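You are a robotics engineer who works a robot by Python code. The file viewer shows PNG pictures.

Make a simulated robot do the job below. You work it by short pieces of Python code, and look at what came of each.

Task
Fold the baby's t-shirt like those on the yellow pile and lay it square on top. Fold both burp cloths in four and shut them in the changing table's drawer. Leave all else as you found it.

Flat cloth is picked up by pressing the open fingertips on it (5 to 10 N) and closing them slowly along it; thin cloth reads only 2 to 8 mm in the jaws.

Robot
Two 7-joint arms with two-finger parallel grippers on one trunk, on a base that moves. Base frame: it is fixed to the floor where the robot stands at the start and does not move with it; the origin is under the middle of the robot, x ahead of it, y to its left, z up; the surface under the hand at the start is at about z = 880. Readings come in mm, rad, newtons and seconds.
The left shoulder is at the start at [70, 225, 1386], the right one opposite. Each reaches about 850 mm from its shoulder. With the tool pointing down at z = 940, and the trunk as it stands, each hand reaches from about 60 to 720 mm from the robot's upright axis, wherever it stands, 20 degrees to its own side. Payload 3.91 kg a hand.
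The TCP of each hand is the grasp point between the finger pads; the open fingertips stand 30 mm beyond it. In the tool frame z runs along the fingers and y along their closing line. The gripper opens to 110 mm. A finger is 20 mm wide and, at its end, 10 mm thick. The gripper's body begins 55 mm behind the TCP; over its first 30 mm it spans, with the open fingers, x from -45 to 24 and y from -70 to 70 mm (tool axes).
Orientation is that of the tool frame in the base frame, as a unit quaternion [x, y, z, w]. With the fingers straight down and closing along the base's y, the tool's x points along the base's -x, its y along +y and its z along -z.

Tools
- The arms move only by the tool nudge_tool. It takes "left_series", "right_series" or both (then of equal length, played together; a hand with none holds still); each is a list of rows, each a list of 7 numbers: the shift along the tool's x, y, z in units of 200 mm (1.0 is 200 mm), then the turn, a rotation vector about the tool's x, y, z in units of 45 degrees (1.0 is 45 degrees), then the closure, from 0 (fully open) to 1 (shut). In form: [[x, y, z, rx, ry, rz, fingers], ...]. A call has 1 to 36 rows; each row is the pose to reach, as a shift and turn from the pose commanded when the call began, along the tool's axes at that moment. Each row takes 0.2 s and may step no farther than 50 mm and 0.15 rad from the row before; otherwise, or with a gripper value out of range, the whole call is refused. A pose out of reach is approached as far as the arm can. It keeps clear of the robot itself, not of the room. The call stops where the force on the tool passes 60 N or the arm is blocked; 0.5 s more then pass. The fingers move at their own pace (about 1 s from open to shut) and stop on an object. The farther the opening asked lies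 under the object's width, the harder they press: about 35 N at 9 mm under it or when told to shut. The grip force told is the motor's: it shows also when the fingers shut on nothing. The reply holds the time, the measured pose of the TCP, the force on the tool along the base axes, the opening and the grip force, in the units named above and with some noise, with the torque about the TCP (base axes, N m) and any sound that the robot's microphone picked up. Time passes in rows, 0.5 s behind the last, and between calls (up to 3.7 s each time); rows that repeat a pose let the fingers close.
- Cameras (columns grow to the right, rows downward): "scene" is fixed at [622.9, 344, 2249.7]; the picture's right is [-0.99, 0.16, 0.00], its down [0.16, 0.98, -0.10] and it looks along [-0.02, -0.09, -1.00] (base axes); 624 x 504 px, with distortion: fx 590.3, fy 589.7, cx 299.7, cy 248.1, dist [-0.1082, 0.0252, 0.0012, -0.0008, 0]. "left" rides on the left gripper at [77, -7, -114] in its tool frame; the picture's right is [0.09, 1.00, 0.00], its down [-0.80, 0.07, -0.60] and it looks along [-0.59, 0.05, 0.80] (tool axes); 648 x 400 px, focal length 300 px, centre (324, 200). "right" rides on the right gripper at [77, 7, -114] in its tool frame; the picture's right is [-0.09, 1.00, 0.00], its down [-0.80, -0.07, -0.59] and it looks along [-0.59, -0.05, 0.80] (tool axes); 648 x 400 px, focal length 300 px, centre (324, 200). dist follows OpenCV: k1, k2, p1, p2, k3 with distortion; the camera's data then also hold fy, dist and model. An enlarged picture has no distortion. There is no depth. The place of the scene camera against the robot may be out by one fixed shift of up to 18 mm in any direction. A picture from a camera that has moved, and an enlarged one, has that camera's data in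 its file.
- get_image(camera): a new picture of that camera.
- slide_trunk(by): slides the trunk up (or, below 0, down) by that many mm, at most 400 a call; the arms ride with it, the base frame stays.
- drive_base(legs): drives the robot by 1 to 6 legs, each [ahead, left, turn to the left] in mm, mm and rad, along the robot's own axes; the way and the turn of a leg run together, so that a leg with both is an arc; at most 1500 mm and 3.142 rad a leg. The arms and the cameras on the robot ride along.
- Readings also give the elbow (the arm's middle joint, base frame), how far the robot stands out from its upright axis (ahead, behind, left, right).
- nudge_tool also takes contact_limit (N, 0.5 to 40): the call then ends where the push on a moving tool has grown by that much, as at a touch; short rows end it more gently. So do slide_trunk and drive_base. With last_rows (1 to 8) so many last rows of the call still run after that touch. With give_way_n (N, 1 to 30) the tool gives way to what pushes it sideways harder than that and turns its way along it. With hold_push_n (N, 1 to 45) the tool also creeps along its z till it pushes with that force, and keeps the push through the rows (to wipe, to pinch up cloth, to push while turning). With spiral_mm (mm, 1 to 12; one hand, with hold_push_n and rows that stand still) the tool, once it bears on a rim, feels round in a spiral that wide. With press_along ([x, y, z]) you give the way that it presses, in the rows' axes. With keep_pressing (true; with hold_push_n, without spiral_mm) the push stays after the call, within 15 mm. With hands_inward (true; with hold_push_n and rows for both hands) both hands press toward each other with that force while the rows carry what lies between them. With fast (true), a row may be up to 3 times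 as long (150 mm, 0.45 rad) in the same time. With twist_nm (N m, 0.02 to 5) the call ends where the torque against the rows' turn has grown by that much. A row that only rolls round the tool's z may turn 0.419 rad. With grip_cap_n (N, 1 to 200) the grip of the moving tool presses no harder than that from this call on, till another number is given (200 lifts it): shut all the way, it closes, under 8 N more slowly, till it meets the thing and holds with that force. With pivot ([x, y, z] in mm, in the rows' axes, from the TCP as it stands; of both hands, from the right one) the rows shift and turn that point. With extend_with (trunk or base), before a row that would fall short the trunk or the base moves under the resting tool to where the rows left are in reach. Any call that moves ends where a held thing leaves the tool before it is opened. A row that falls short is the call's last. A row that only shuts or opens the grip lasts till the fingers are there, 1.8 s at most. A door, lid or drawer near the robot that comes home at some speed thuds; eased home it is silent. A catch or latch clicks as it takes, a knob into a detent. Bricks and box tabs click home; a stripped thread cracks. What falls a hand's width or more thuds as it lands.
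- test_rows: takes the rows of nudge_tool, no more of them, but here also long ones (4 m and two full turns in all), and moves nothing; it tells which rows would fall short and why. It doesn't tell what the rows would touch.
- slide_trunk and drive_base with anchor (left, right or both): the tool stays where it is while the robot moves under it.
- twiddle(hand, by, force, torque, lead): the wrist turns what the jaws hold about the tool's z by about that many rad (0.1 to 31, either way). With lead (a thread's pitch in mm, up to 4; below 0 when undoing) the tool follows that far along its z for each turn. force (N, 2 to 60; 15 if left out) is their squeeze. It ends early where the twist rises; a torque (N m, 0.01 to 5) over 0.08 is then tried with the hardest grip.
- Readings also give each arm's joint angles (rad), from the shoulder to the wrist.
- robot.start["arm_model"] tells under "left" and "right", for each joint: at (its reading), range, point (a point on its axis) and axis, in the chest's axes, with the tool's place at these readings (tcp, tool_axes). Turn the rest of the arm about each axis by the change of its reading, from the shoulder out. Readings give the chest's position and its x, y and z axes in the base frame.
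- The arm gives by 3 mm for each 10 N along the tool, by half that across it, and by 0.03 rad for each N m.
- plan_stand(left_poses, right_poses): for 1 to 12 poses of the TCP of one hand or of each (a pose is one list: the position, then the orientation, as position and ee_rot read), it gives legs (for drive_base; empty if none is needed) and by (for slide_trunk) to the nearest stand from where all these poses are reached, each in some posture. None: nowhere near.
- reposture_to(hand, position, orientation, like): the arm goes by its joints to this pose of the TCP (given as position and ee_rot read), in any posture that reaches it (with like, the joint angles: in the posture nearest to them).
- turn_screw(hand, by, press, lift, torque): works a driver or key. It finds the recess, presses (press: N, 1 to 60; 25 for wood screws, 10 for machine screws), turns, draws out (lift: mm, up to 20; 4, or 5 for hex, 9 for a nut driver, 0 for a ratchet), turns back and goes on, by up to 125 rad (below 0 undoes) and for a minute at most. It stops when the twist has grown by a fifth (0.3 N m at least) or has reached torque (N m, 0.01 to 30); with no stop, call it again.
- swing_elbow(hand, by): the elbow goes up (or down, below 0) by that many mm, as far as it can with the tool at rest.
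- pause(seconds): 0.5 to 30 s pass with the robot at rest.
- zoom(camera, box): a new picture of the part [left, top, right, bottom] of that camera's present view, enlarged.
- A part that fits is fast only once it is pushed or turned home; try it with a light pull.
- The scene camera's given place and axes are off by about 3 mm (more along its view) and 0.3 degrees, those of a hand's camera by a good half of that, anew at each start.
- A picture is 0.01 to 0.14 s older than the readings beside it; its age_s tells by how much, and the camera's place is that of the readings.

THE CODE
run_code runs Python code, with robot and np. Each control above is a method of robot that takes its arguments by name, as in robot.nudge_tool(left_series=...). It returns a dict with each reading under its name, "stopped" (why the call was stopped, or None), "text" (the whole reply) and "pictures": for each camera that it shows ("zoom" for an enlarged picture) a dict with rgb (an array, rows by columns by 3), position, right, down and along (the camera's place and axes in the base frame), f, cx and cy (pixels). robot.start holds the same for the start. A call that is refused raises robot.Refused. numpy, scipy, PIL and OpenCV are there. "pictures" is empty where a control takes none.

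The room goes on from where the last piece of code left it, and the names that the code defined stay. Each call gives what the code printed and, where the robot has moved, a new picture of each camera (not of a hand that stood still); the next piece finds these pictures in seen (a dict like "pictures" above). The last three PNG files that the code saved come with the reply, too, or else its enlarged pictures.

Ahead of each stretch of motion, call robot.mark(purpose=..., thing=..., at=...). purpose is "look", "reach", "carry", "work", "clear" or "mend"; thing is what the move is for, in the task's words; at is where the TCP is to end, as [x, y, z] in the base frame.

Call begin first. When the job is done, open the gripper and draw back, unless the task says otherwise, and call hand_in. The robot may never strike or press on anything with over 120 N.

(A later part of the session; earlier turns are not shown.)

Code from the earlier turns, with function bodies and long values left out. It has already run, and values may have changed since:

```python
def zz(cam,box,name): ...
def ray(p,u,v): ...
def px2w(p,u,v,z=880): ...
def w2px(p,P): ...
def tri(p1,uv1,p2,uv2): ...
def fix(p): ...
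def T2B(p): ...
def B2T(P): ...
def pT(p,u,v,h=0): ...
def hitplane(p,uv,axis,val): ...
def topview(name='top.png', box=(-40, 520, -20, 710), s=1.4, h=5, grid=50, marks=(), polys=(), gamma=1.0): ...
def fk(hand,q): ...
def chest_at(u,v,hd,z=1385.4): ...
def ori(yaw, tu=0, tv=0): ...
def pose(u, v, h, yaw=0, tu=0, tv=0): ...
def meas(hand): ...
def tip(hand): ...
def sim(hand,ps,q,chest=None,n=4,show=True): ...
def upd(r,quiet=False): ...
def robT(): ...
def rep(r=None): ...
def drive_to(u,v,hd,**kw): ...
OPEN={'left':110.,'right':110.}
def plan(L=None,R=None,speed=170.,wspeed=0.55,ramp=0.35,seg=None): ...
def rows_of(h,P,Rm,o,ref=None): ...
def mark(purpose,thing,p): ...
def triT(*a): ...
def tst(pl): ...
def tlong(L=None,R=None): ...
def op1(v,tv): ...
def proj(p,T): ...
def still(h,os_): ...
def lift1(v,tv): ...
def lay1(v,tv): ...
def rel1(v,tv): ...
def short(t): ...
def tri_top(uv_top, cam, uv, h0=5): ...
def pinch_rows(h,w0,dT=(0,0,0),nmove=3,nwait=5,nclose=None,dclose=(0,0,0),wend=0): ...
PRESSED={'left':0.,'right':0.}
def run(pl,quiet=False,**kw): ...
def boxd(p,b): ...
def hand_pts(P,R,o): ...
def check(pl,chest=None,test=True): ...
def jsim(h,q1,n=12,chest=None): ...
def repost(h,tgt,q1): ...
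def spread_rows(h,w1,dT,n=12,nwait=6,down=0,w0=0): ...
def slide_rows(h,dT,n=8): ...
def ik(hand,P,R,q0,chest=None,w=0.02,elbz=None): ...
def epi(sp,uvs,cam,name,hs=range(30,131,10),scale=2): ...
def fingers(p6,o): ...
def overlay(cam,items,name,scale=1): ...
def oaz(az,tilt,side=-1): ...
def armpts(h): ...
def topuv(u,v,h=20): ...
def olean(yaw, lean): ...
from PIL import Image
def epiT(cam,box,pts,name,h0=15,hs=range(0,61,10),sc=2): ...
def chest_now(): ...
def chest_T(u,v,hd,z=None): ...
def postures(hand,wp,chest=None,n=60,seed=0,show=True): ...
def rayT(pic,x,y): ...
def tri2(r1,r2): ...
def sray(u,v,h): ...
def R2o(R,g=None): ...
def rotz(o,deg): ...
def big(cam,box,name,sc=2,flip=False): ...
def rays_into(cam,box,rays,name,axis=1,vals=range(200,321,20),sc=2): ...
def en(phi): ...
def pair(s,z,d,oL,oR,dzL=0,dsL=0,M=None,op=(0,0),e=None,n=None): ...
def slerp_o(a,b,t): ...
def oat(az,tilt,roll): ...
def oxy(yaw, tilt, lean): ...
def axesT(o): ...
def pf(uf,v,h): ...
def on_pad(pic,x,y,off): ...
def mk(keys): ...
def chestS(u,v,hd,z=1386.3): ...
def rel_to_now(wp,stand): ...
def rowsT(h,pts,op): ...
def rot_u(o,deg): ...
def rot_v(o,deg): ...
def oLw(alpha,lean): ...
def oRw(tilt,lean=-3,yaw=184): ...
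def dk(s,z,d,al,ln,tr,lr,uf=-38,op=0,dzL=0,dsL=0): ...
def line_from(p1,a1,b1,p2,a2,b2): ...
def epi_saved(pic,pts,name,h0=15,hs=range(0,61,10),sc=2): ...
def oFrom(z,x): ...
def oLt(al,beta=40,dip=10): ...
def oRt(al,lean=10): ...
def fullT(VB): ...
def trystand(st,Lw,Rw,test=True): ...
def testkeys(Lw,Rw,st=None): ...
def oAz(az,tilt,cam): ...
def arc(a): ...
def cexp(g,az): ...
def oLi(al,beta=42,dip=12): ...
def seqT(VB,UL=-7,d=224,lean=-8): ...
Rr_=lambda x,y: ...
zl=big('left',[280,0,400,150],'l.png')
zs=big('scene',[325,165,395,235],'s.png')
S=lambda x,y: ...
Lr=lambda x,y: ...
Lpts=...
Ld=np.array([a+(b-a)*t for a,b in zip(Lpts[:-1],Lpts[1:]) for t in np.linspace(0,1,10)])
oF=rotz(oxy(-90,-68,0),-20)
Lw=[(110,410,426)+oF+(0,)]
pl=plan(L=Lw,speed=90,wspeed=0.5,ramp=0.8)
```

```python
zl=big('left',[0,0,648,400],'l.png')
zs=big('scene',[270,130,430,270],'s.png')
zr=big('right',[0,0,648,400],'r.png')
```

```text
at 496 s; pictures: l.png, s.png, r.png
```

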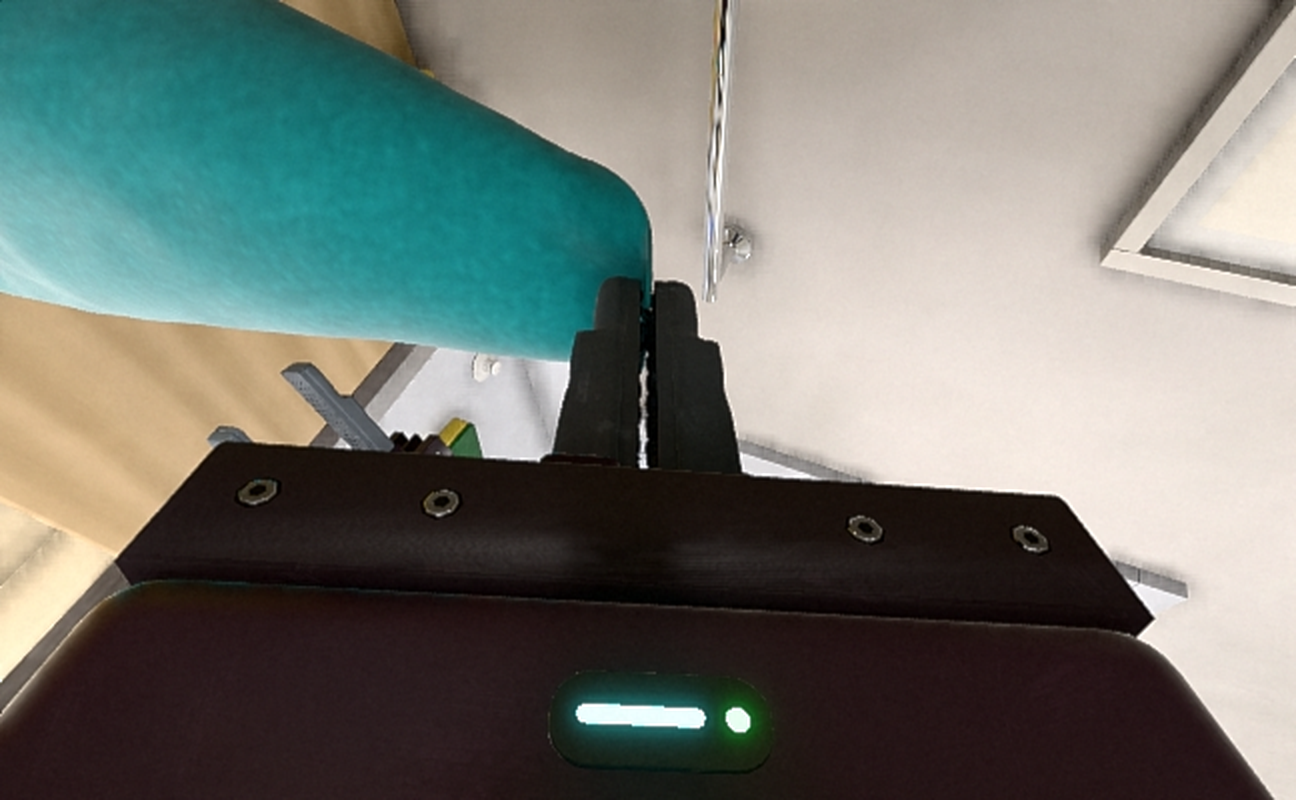

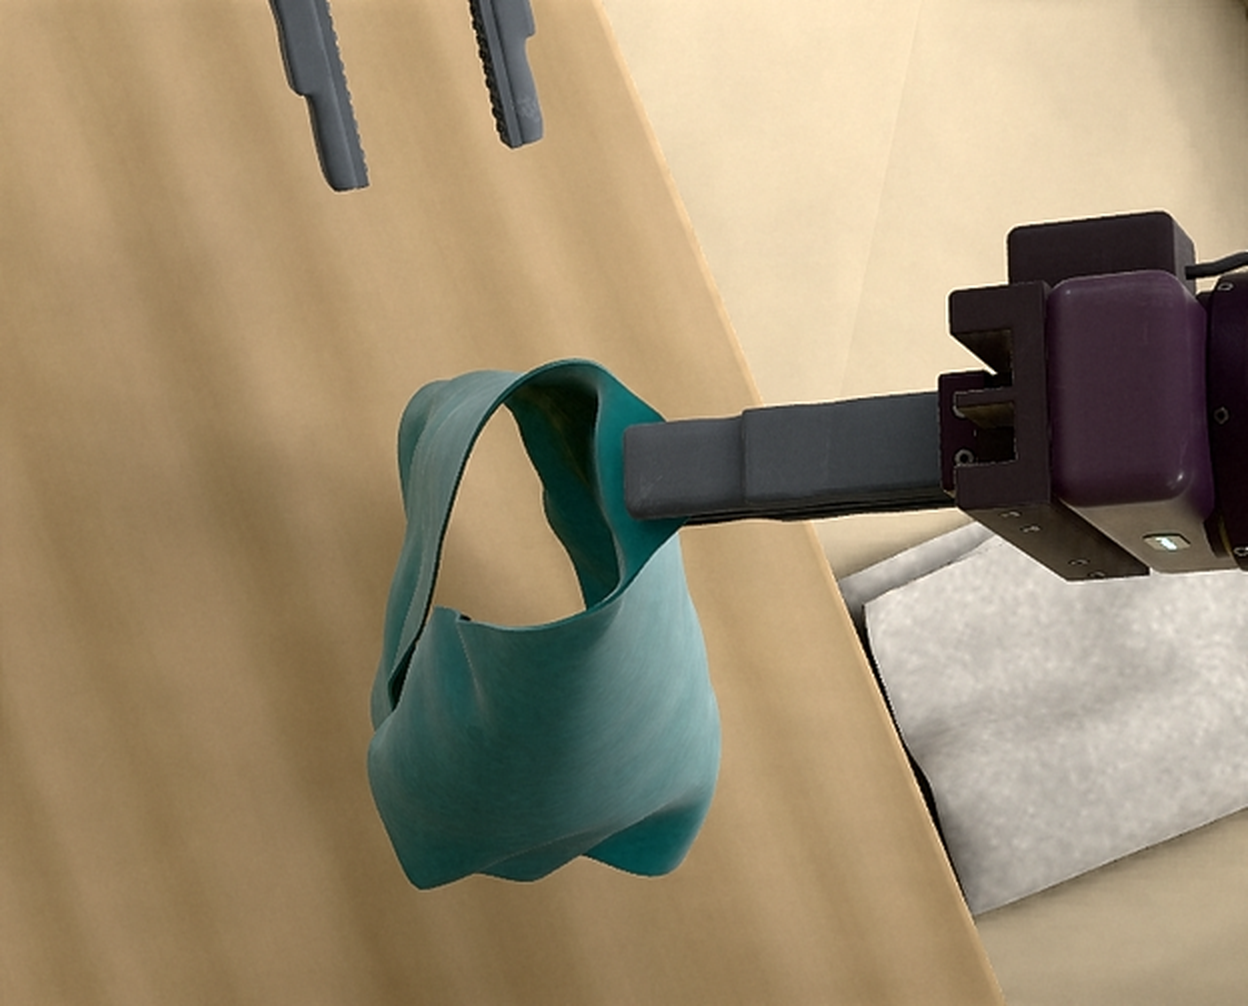

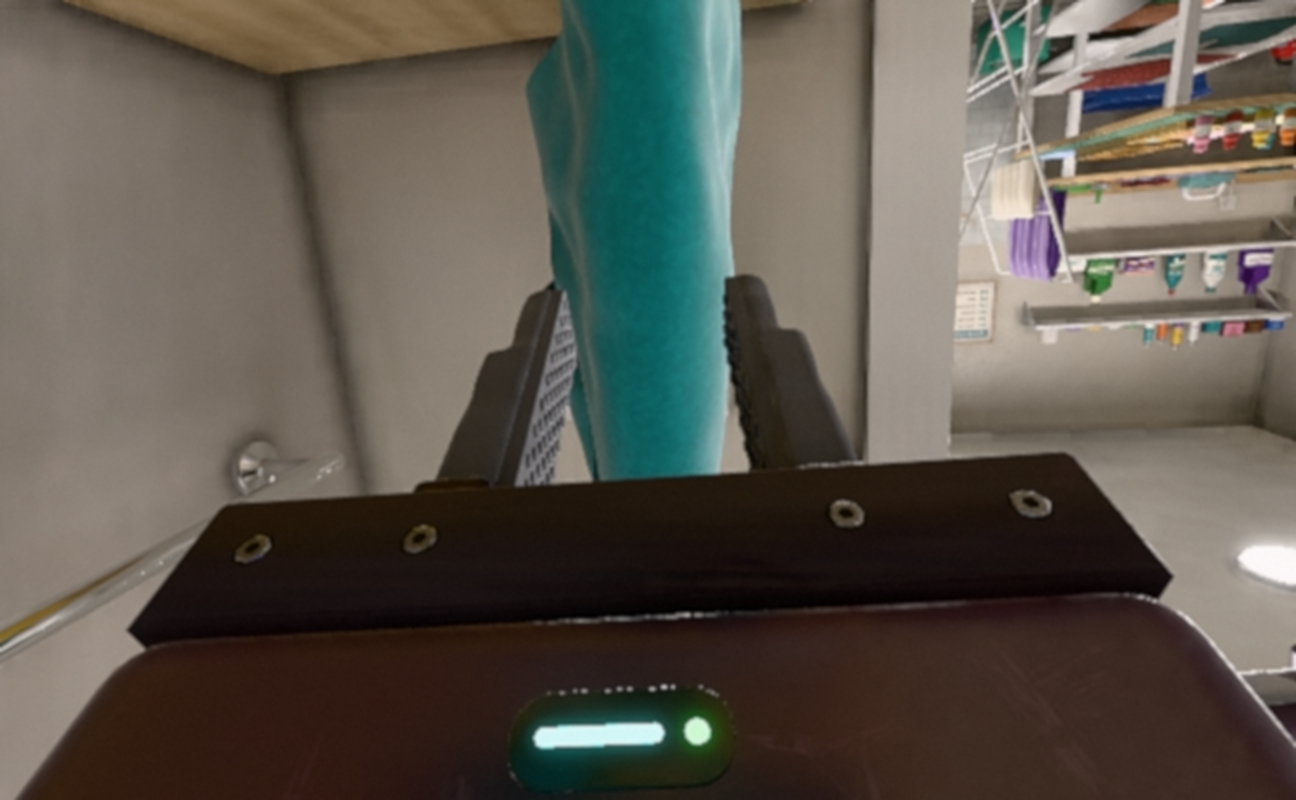

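```python
S=lambda x,y:rayT(zs,x/2,y/2)
for nm,p,hs in [('kink',(468,622),(320,340,360)),('corner',(440,607),(220,235,250)),('edge',(540,626),(360,380)),('long',(470,440),(340,370,400)),('long2',(440,530),(280,310,340)),('long3',(425,620),(220,250,280)),('lobe',(368,765),(190,205))]:
    c,d=S(*p); print(nm,[np.round(c+d*(h-c[2])/d[2]) for h in hs])
oT=oAz(105,64,'down')
Rw=[(160,345,345)+oT+(30,)]
pl=plan(R=Rw,speed=120)
if check(pl):
    mark('reach','teal burp cloth',(143,440,325)+oT)
    run(pl)
    zr=big('right',[0,0,648,400],'r.png')
    zs=big('scene',[270,130,430,270],'s.png')
```

```text
kink [array([148., 416., 320.]), array([150., 418., 340.]), array([152., 421., 360.])]
corner [array([143., 397., 220.]), array([145., 399., 235.]), array([146., 401., 250.])]
edge [array([135., 428., 360.]), array([138., 430., 380.])]
long [array([133., 376., 340.]), array([136., 380., 370.]), array([140., 385., 400.])]
long2 [array([142., 385., 280.]), array([145., 390., 310.]), array([148., 394., 340.])]
long3 [array([148., 399., 220.]), array([151., 402., 250.]), array([154., 406., 280.])]
lobe [array([176., 428., 190.]), array([177., 429., 205.])]
right 9 rows; err [0. 0.] table 163 {} end elbow [  89. -164.  429.] q [ 0.21  1.29 -0.1   1.94 -0.82  0.38  1.1 ]
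between arms (174, 'hand', 'hand', 8)
every row is in reach
  > right joints allow a turn about the tool's z of: [2.094, -4.189]
  > stops so far: 1
left tip [109.4 410.6 425.5] yaw -110 tu -66 tv 40 open 2.0 grip 34.8 F [ 1.6 -3.1  1.6] elb [-422.  585.  582.] q [ 1.87  0.55 -1.84  1.82 -0.22  0.02  0.23]
right tip [160.3 344.9 344.8] yaw 105 tu 28 tv -64 open 31.4 grip 0.0 F [-1.   2.6 -0.4] elb [  84. -172.  446.] q [ 0.16  1.35 -0.1   1.96 -0.74  0.41  1.13]
t 499.2 robot [-368.9   96.9   48.2] chest z 1386.9
at 499 s; pictures: scene, right, r.png, s.png
```

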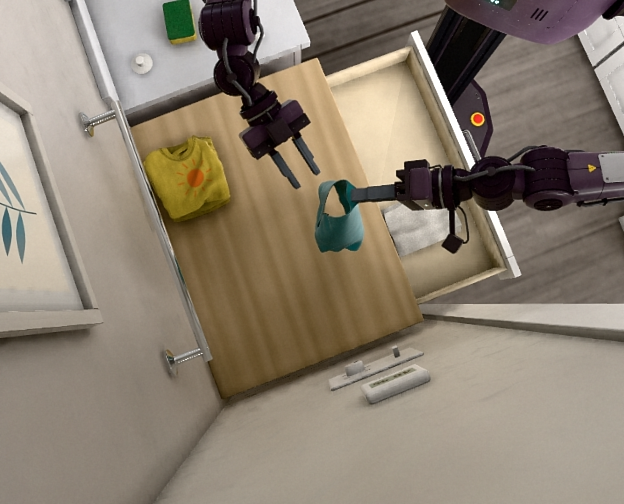

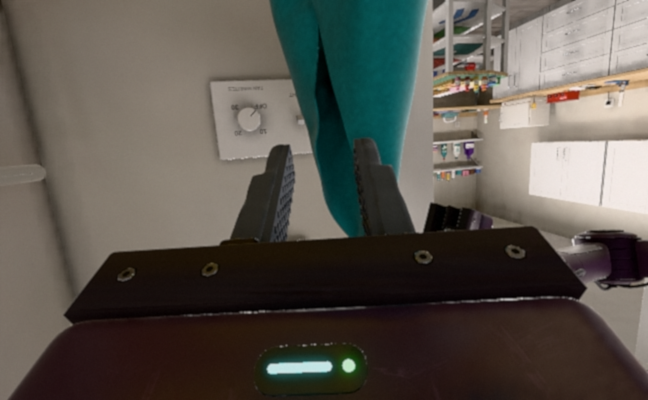

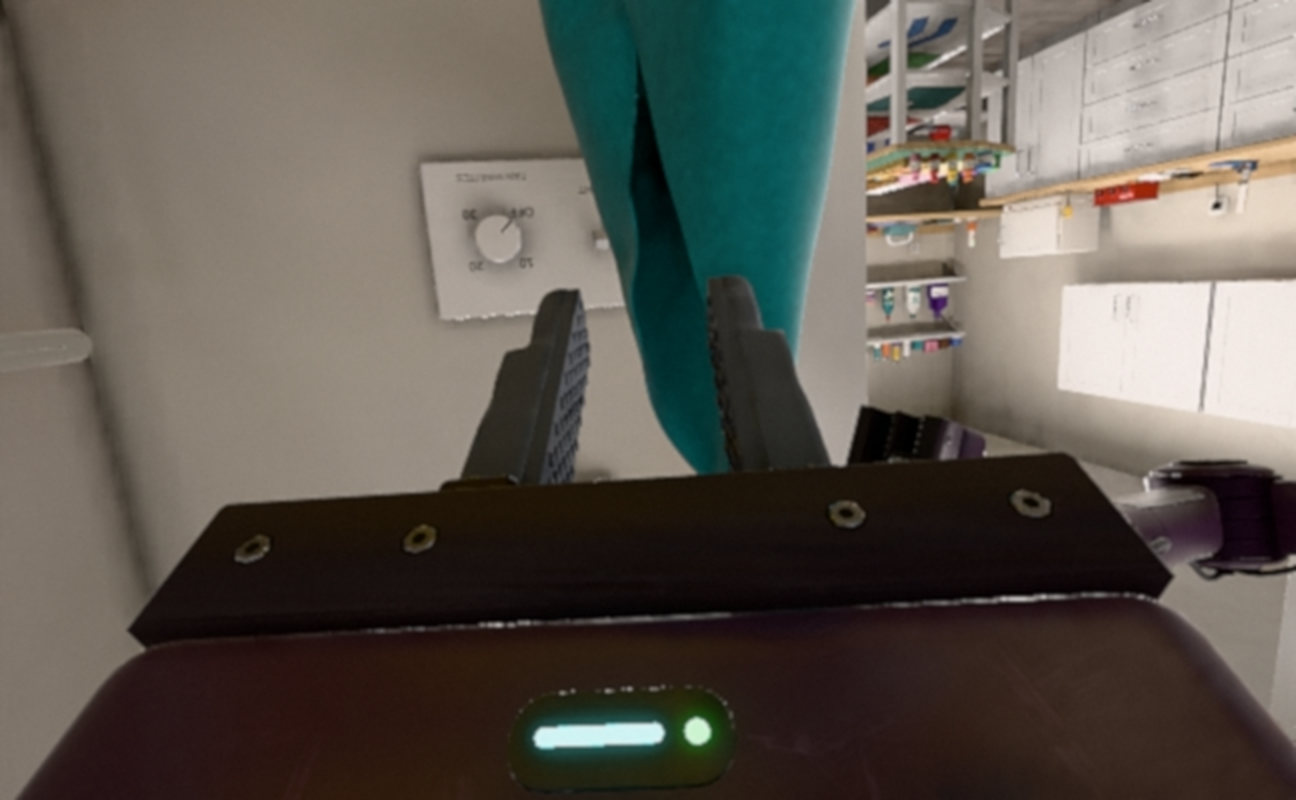

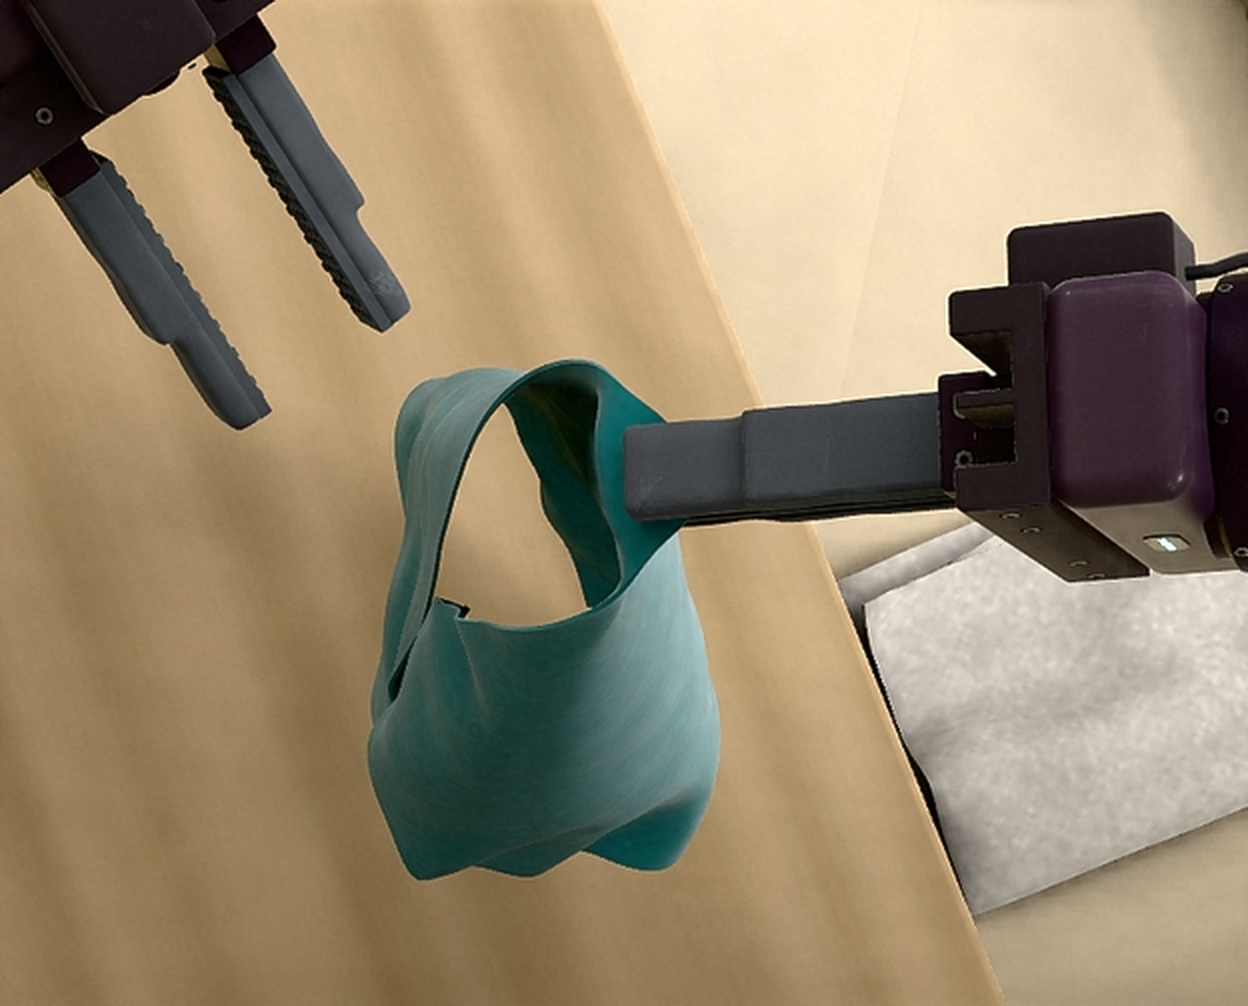

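```python
zr=big('right',[260,0,400,240],'r.png'); zs=big('scene',[305,165,375,235],'s.png')
```

```text
at 499 s; pictures: r.png, s.png
```

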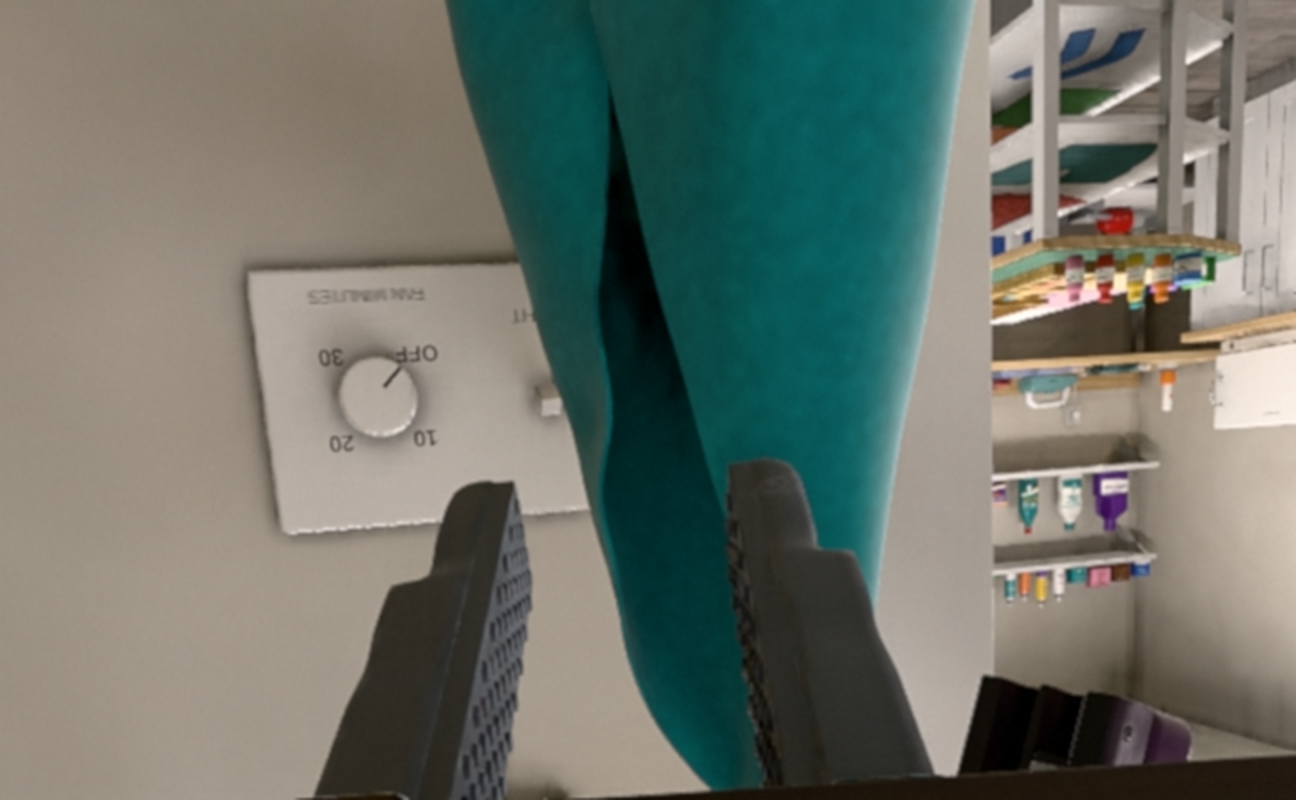

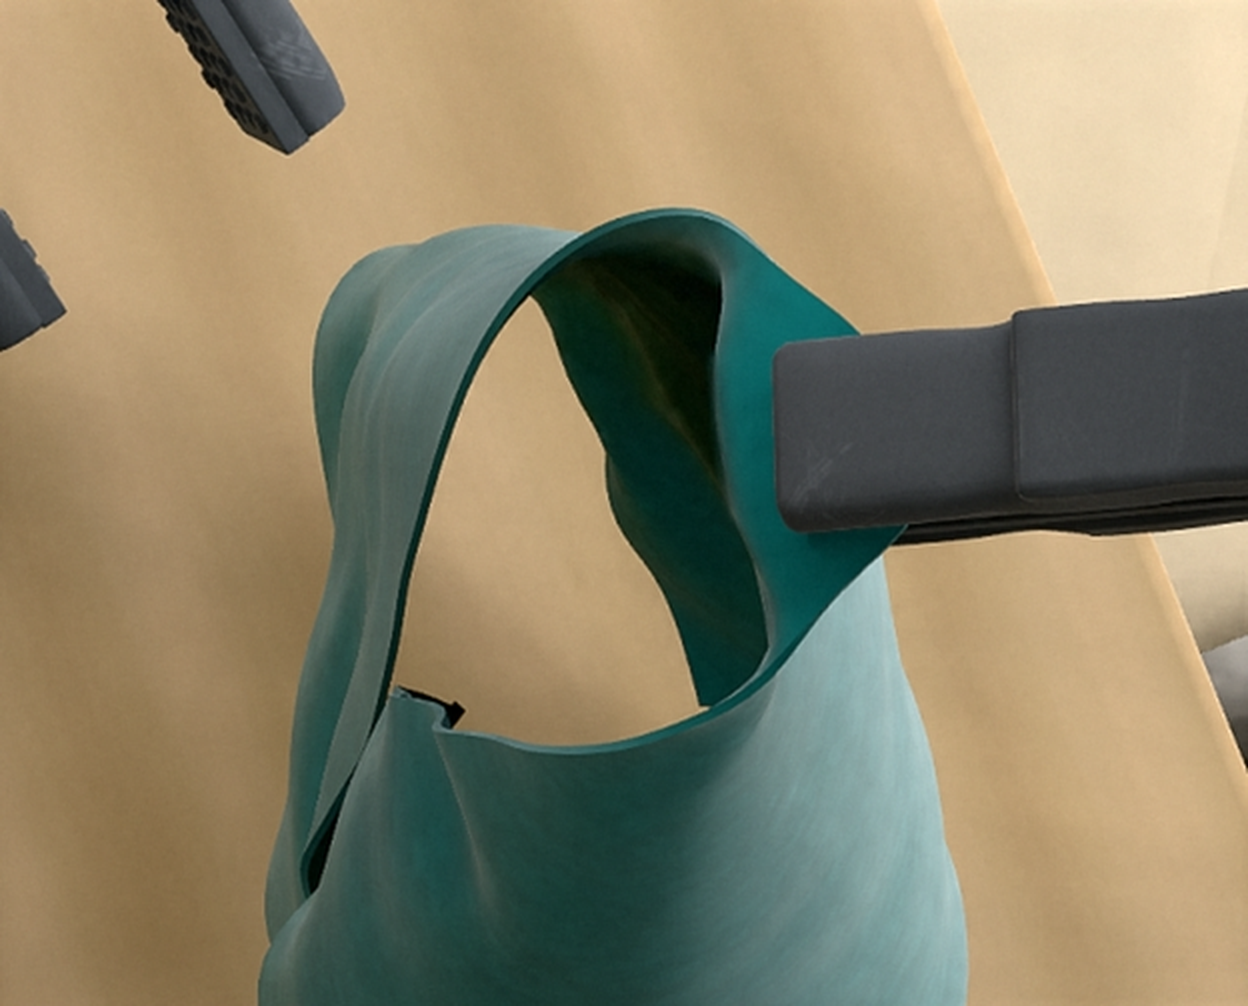

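```python
def dens(P,n=12):
    P=np.array(P,float); return np.array([a+(b-a)*t for a,b in zip(P[:-1],P[1:]) for t in np.linspace(0,1,n)])
def trace(pa,A,pb,B):
    Bd=dens(B); rb=[rayT(pb,q[0]/2,q[1]/2) for q in Bd]
    for p in A:
        ra=rayT(pa,p[0]/2,p[1]/2); res=[(tri2(ra,r),q) for r,q in zip(rb,Bd)]; (P,e),q=min(res,key=lambda t:t[0][1])
        print(p,P.round(),round(e,1),q.round())
print('short'); trace(zr,[(660,730),(622,620),(603,500),(610,410),(601,300),(607,200),(610,100)],zs,[(720,705),(660,736),(580,751),(500,742),(440,730),(440,708),(397,690),(460,708)])
print('long'); trace(zr,[(722,500),(690,400),(660,300),(635,200),(610,90),(592,10)],zs,[(640,218),(560,260),(490,340),(445,440),(410,570),(392,690),(360,760),(305,860)])
```

```text
short
(660, 730) [137. 434. 403.] 0.0 [638. 740.]
(622, 620) [146. 426. 371.] 0.0 [522. 744.]
(603, 500) [151. 414. 342.] 0.0 [440. 708.]
(610, 410) [148. 411. 322.] 0.2 [443. 703.]
(601, 300) [149. 406. 299.] 0.1 [413. 697.]
(607, 200) [147. 404. 280.] 0.0 [420. 700.]
(610, 100) [145. 402. 261.] 0.1 [420. 700.]
long
(722, 500) [134. 379. 343.] 0.2 [465. 395.]
(690, 400) [138. 383. 323.] 0.1 [439. 464.]
(660, 300) [141. 387. 303.] 0.0 [420. 535.]
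(635, 200) [144. 391. 283.] 0.5 [407. 592.]
(610, 90) [146. 397. 261.] 0.4 [395. 668.]
(592, 10) [148. 399. 246.] 0.2 [386. 703.]
at 499 s; pictures: none, as the robot has not moved
```

```python
oT=oAz(113,66,'down'); oT2=oAz(108,64,'down')
Rw=[(162,395,358)+oT+(28,),(146,437,338)+oT+(28,)]
pl=plan(R=Rw,speed=60)
if check(pl):
    mark('reach','teal burp cloth',(178,424,243)+oT2)
    run(pl,True)
    zr0=big('right',[260,0,400,240],'r0.png')
    Rw=[(152,436,330)+oT+(14,),(168,432,290)+oT2+(12,)]
    pl=plan(R=Rw,speed=40,seg=[0.6,None])
    run(pl)
    zr=big('right',[260,0,400,240],'r.png'); zs=big('scene',[280,150,400,270],'s.png')
```

```text
right 11 rows; err [0. 0.] table 301 {} end elbow [119. -59. 386.] q [ 0.74  0.96 -0.52  1.65 -1.02  0.32  0.92]
between arms (127, 'hand', 'hand', 10)
every row is in reach
  > right joints allow a turn about the tool's z of: [2.269, -4.189]
  > stops so far: 1
left tip [109.5 410.4 425.5] yaw -110 tu -66 tv 40 open 2.0 grip 35.2 F [ 1.3 -3.   0.5] elb [-422.  585.  583.] q [ 1.87  0.55 -1.84  1.82 -0.22  0.02  0.23]
right tip [167.9 431.3 290.4] yaw 108 tu 33 tv -63 open 11.3 grip 0.1 F [-1.2  1.  -0.3] elb [108. -74. 380.] q [ 0.64  0.98 -0.52  1.64 -0.93  0.27  0.89]
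t 505.3 robot [-368.9   96.9   48.2] chest z 1386.9
at 506 s; pictures: scene, right, r0.png, r.png, s.png
```

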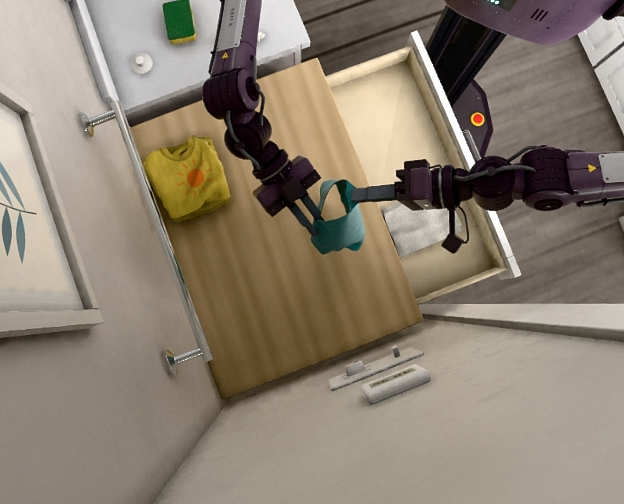

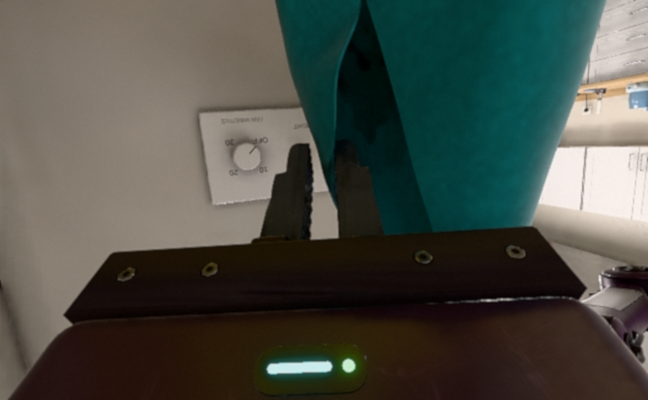

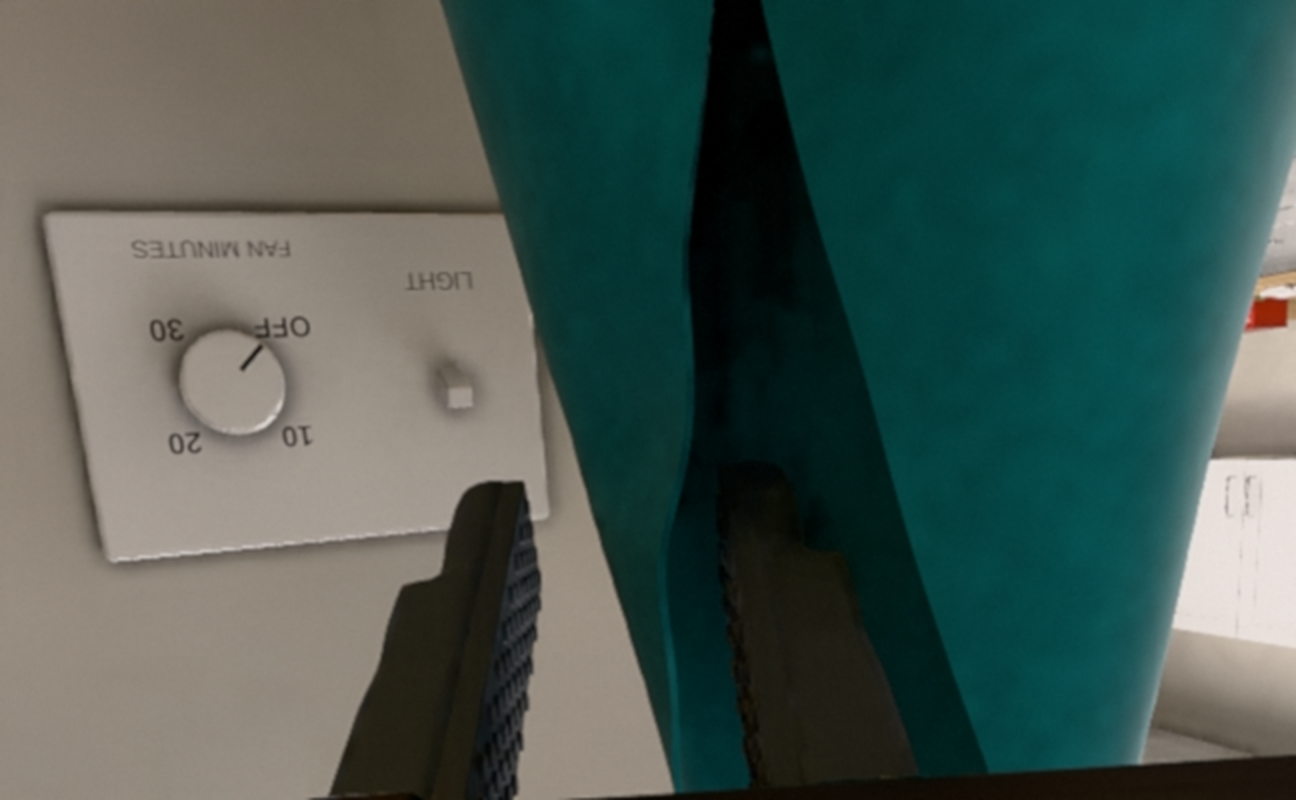

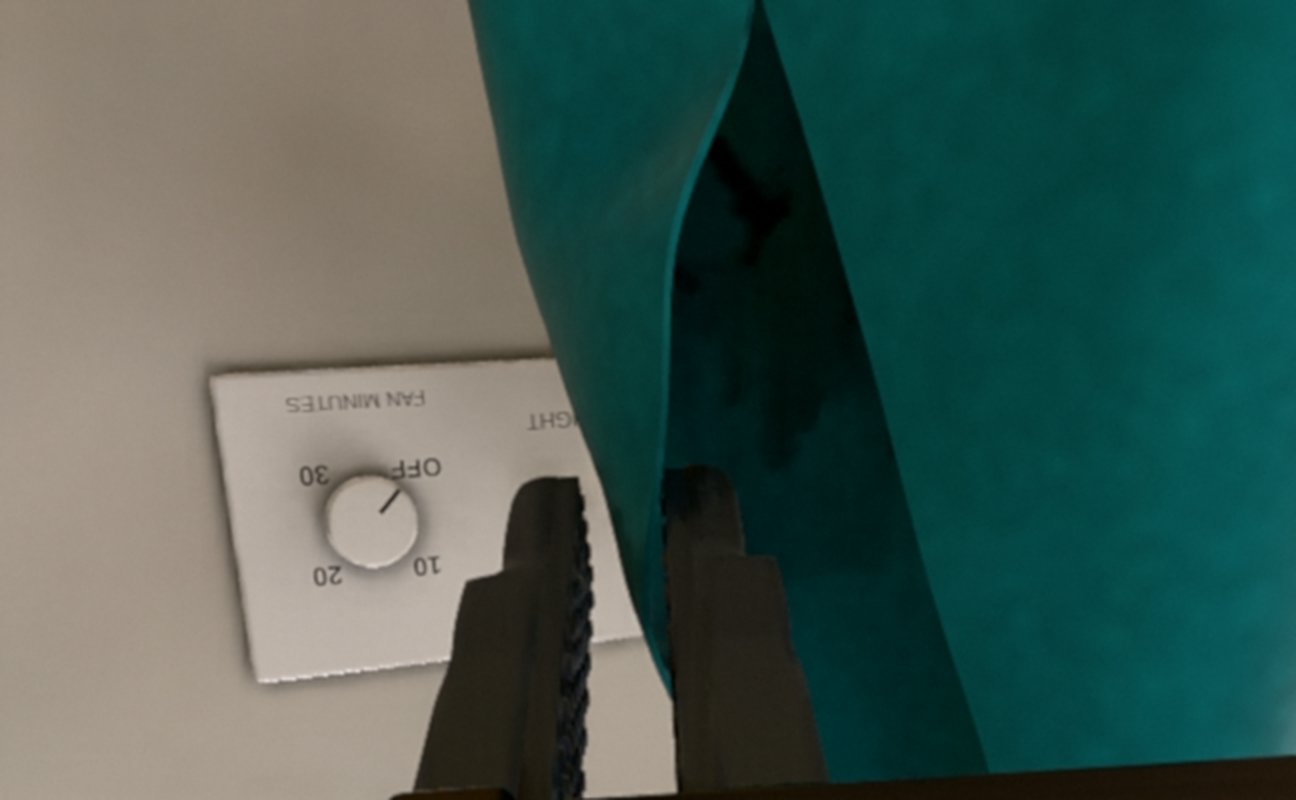

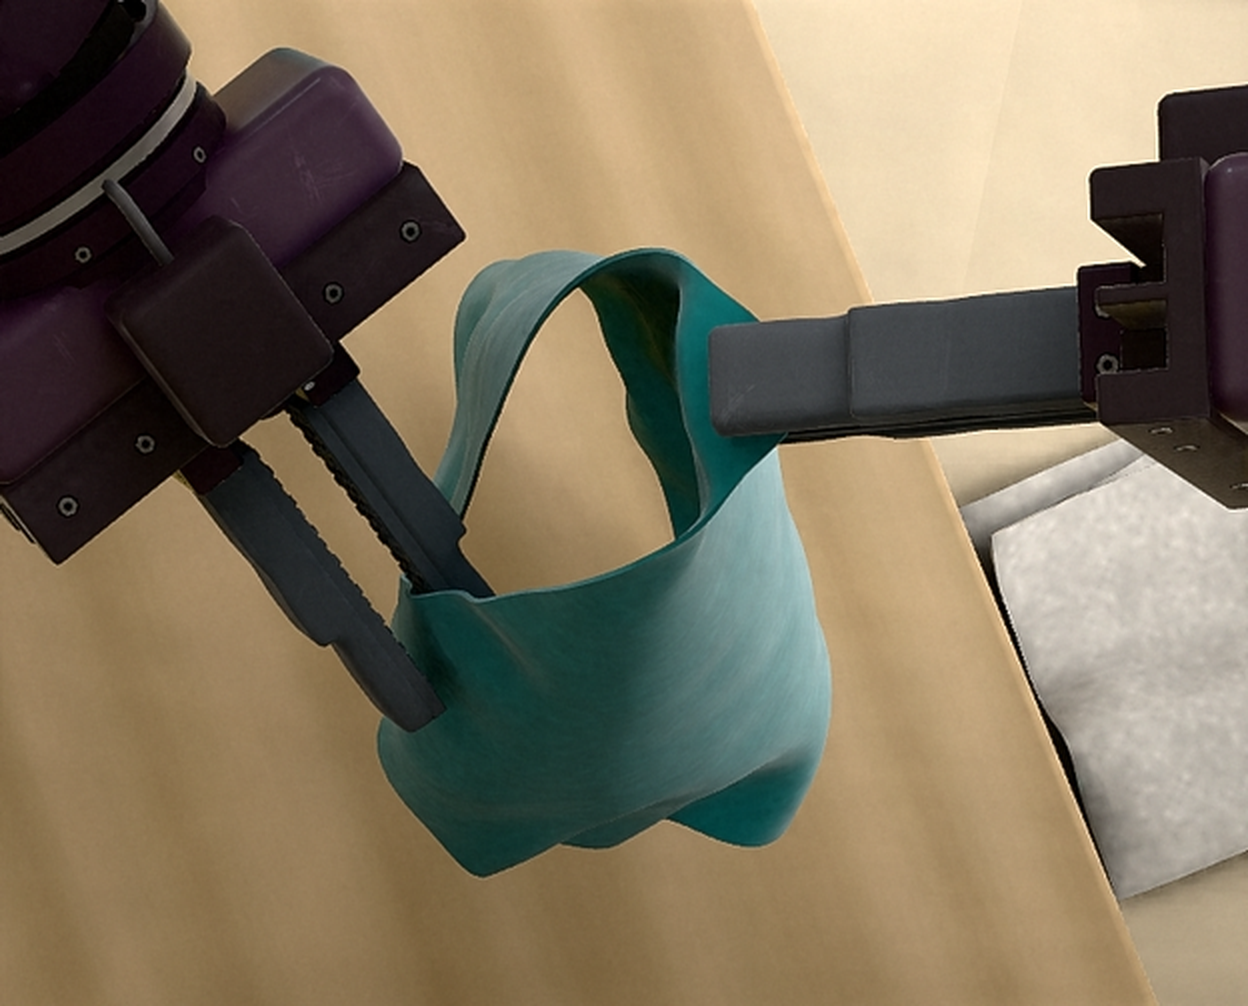

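```python
Rw=[(190,424,257)+oAz(104,62,'down')+(12,)]
pl=plan(R=Rw,speed=35)
run(pl)
zr=big('right',[260,0,400,240],'r.png'); zs=big('scene',[270,150,390,270],'s.png')
```

```text
> right joints allow a turn about the tool's z of: [2.443, -4.189]
  > stops so far: 1
left tip [109.4 410.5 425.5] yaw -110 tu -66 tv 40 open 2.0 grip 35.1 F [ 1.2 -3.1  0.5] elb [-422.  585.  583.] q [ 1.87  0.55 -1.84  1.82 -0.22  0.02  0.23]
right tip [190.  424.4 257.2] yaw 105 tu 24 tv -61 open 11.3 grip 0.1 F [ 0.4  1.8 -1.3] elb [103. -80. 375.] q [ 0.6   0.99 -0.54  1.6  -0.87  0.22  0.86]
t 507.6 robot [-368.9   96.9   48.2] chest z 1386.9
at 508 s; pictures: scene, right, r.png, s.png
```

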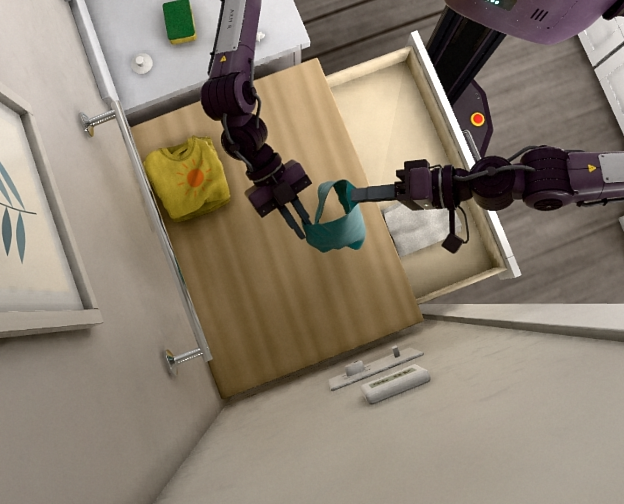

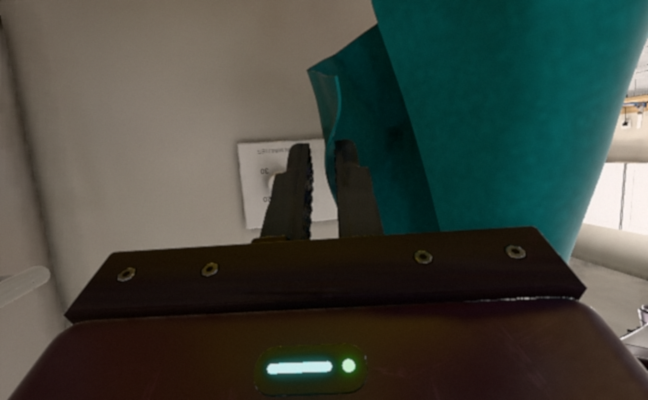

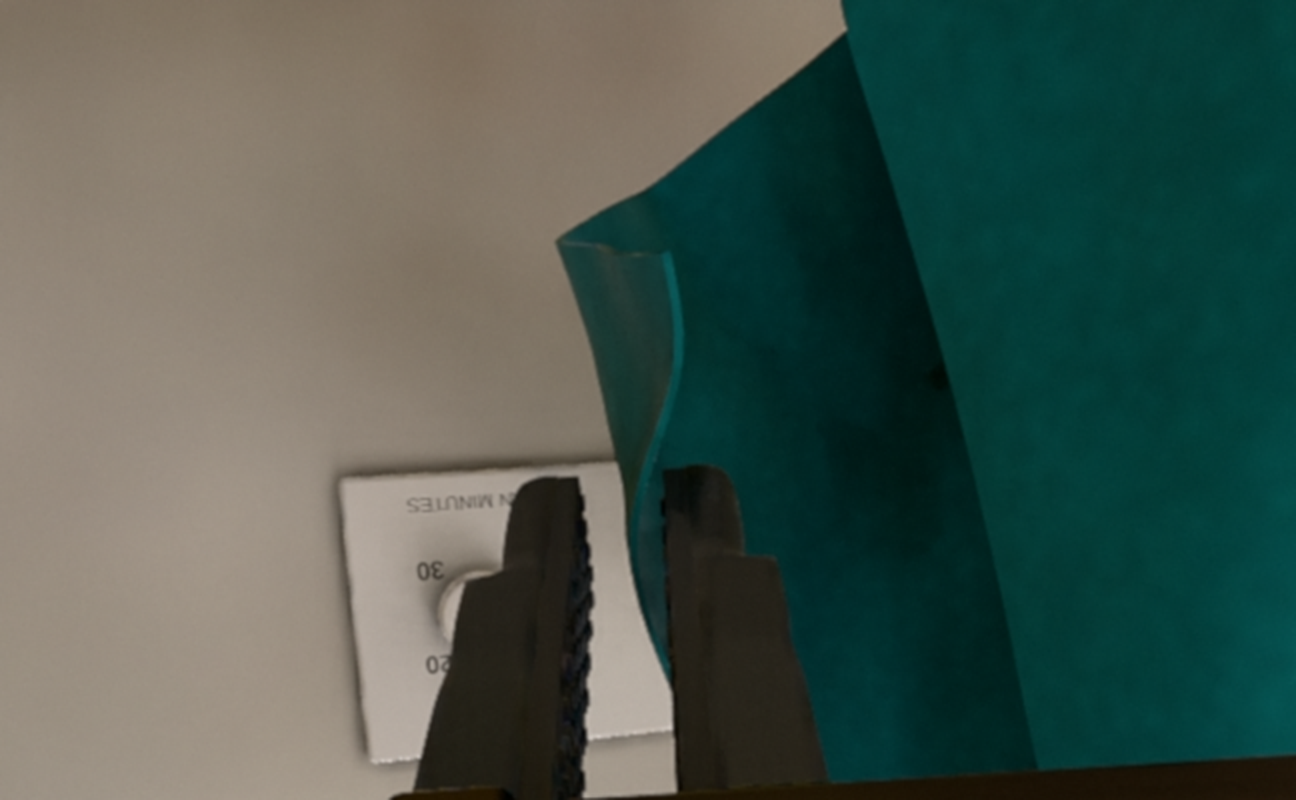

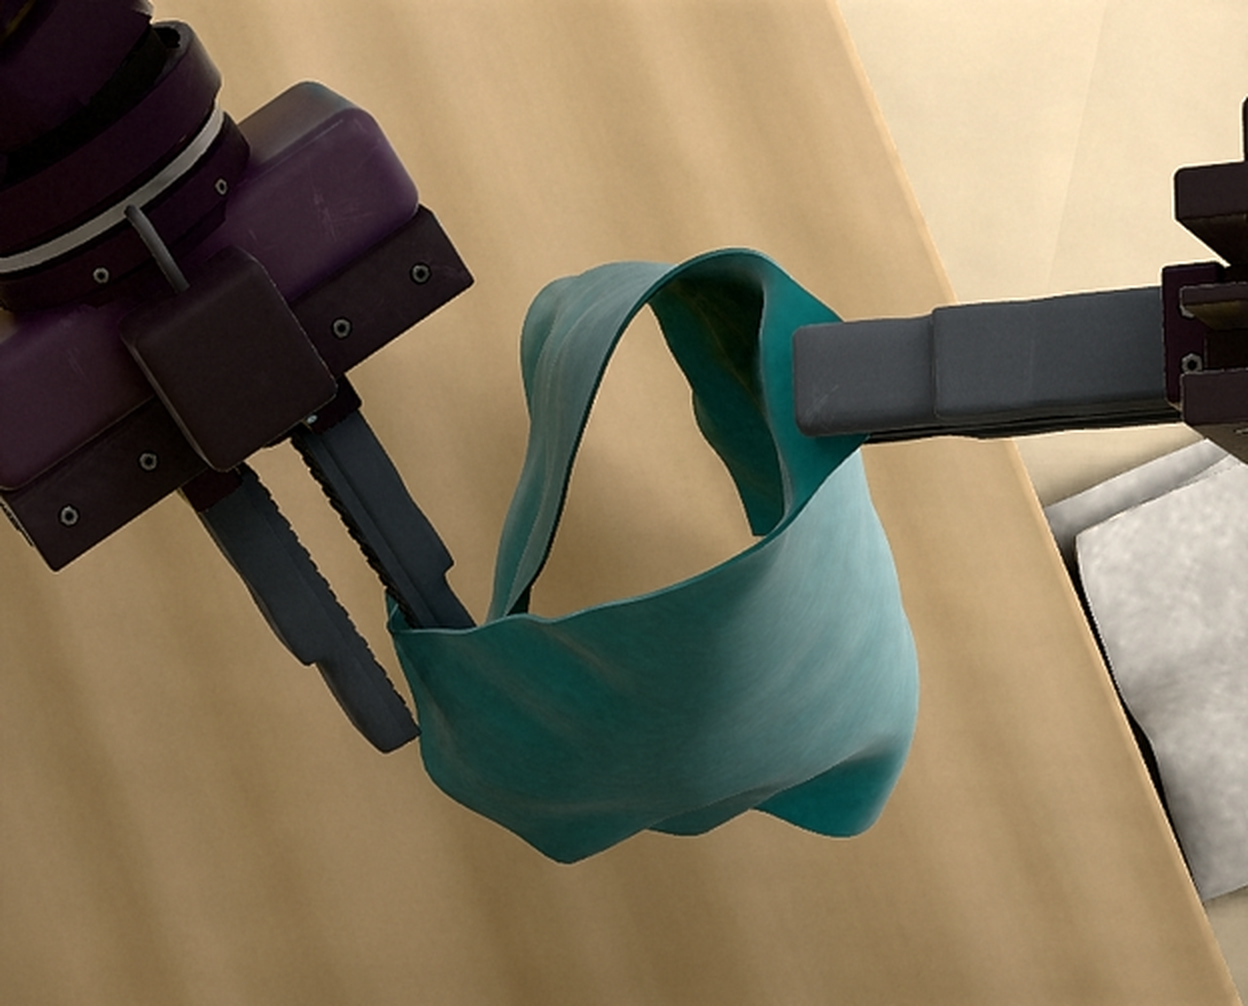

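```python
rep()
print(OPEN, PRESSED)
```

```text
left tip [109.4 410.5 425.5] yaw -110 tu -66 tv 40 open 2.0 grip 35.1 F [ 1.2 -3.1  0.5] elb [-422.  585.  583.] q [ 1.87  0.55 -1.84  1.82 -0.22  0.02  0.23]
right tip [190.  424.4 257.2] yaw 105 tu 24 tv -61 open 11.3 grip 0.1 F [ 0.4  1.8 -1.3] elb [103. -80. 375.] q [ 0.6   0.99 -0.54  1.6  -0.87  0.22  0.86]
t 507.6 robot [-368.9   96.9   48.2] chest z 1386.9
{'left': 0.0, 'right': 12.0} {'left': 0.0, 'right': 0.0}
at 508 s; pictures: none, as the robot has not moved
```

```python
pr=robot.get_image(camera='right')['pictures']['right']
pl_=robot.get_image(camera='left')['pictures']['left']
Image.fromarray(pr['rgb']).resize((1296,800),Image.LANCZOS).save('r0.png')
Image.fromarray(pl_['rgb']).resize((1296,800),Image.LANCZOS).save('l0.png')
zs=big('scene',[290,90,450,220],'s0.png')
print(axesT(*oAz(104,62,'down')) if 'axesT' in globals() else '')
```

```text
Traceback (most recent call last):
  File "code271", line 6, in <module>
    print(axesT(*oAz(104,62,'down')) if 'axesT' in globals() else '')
          ~~~~~^^^^^^^^^^^^^^^^^^^^^
TypeError: axesT() takes 1 positional argument but 3 were given
at 509 s; pictures: r0.png, l0.png, s0.png
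```

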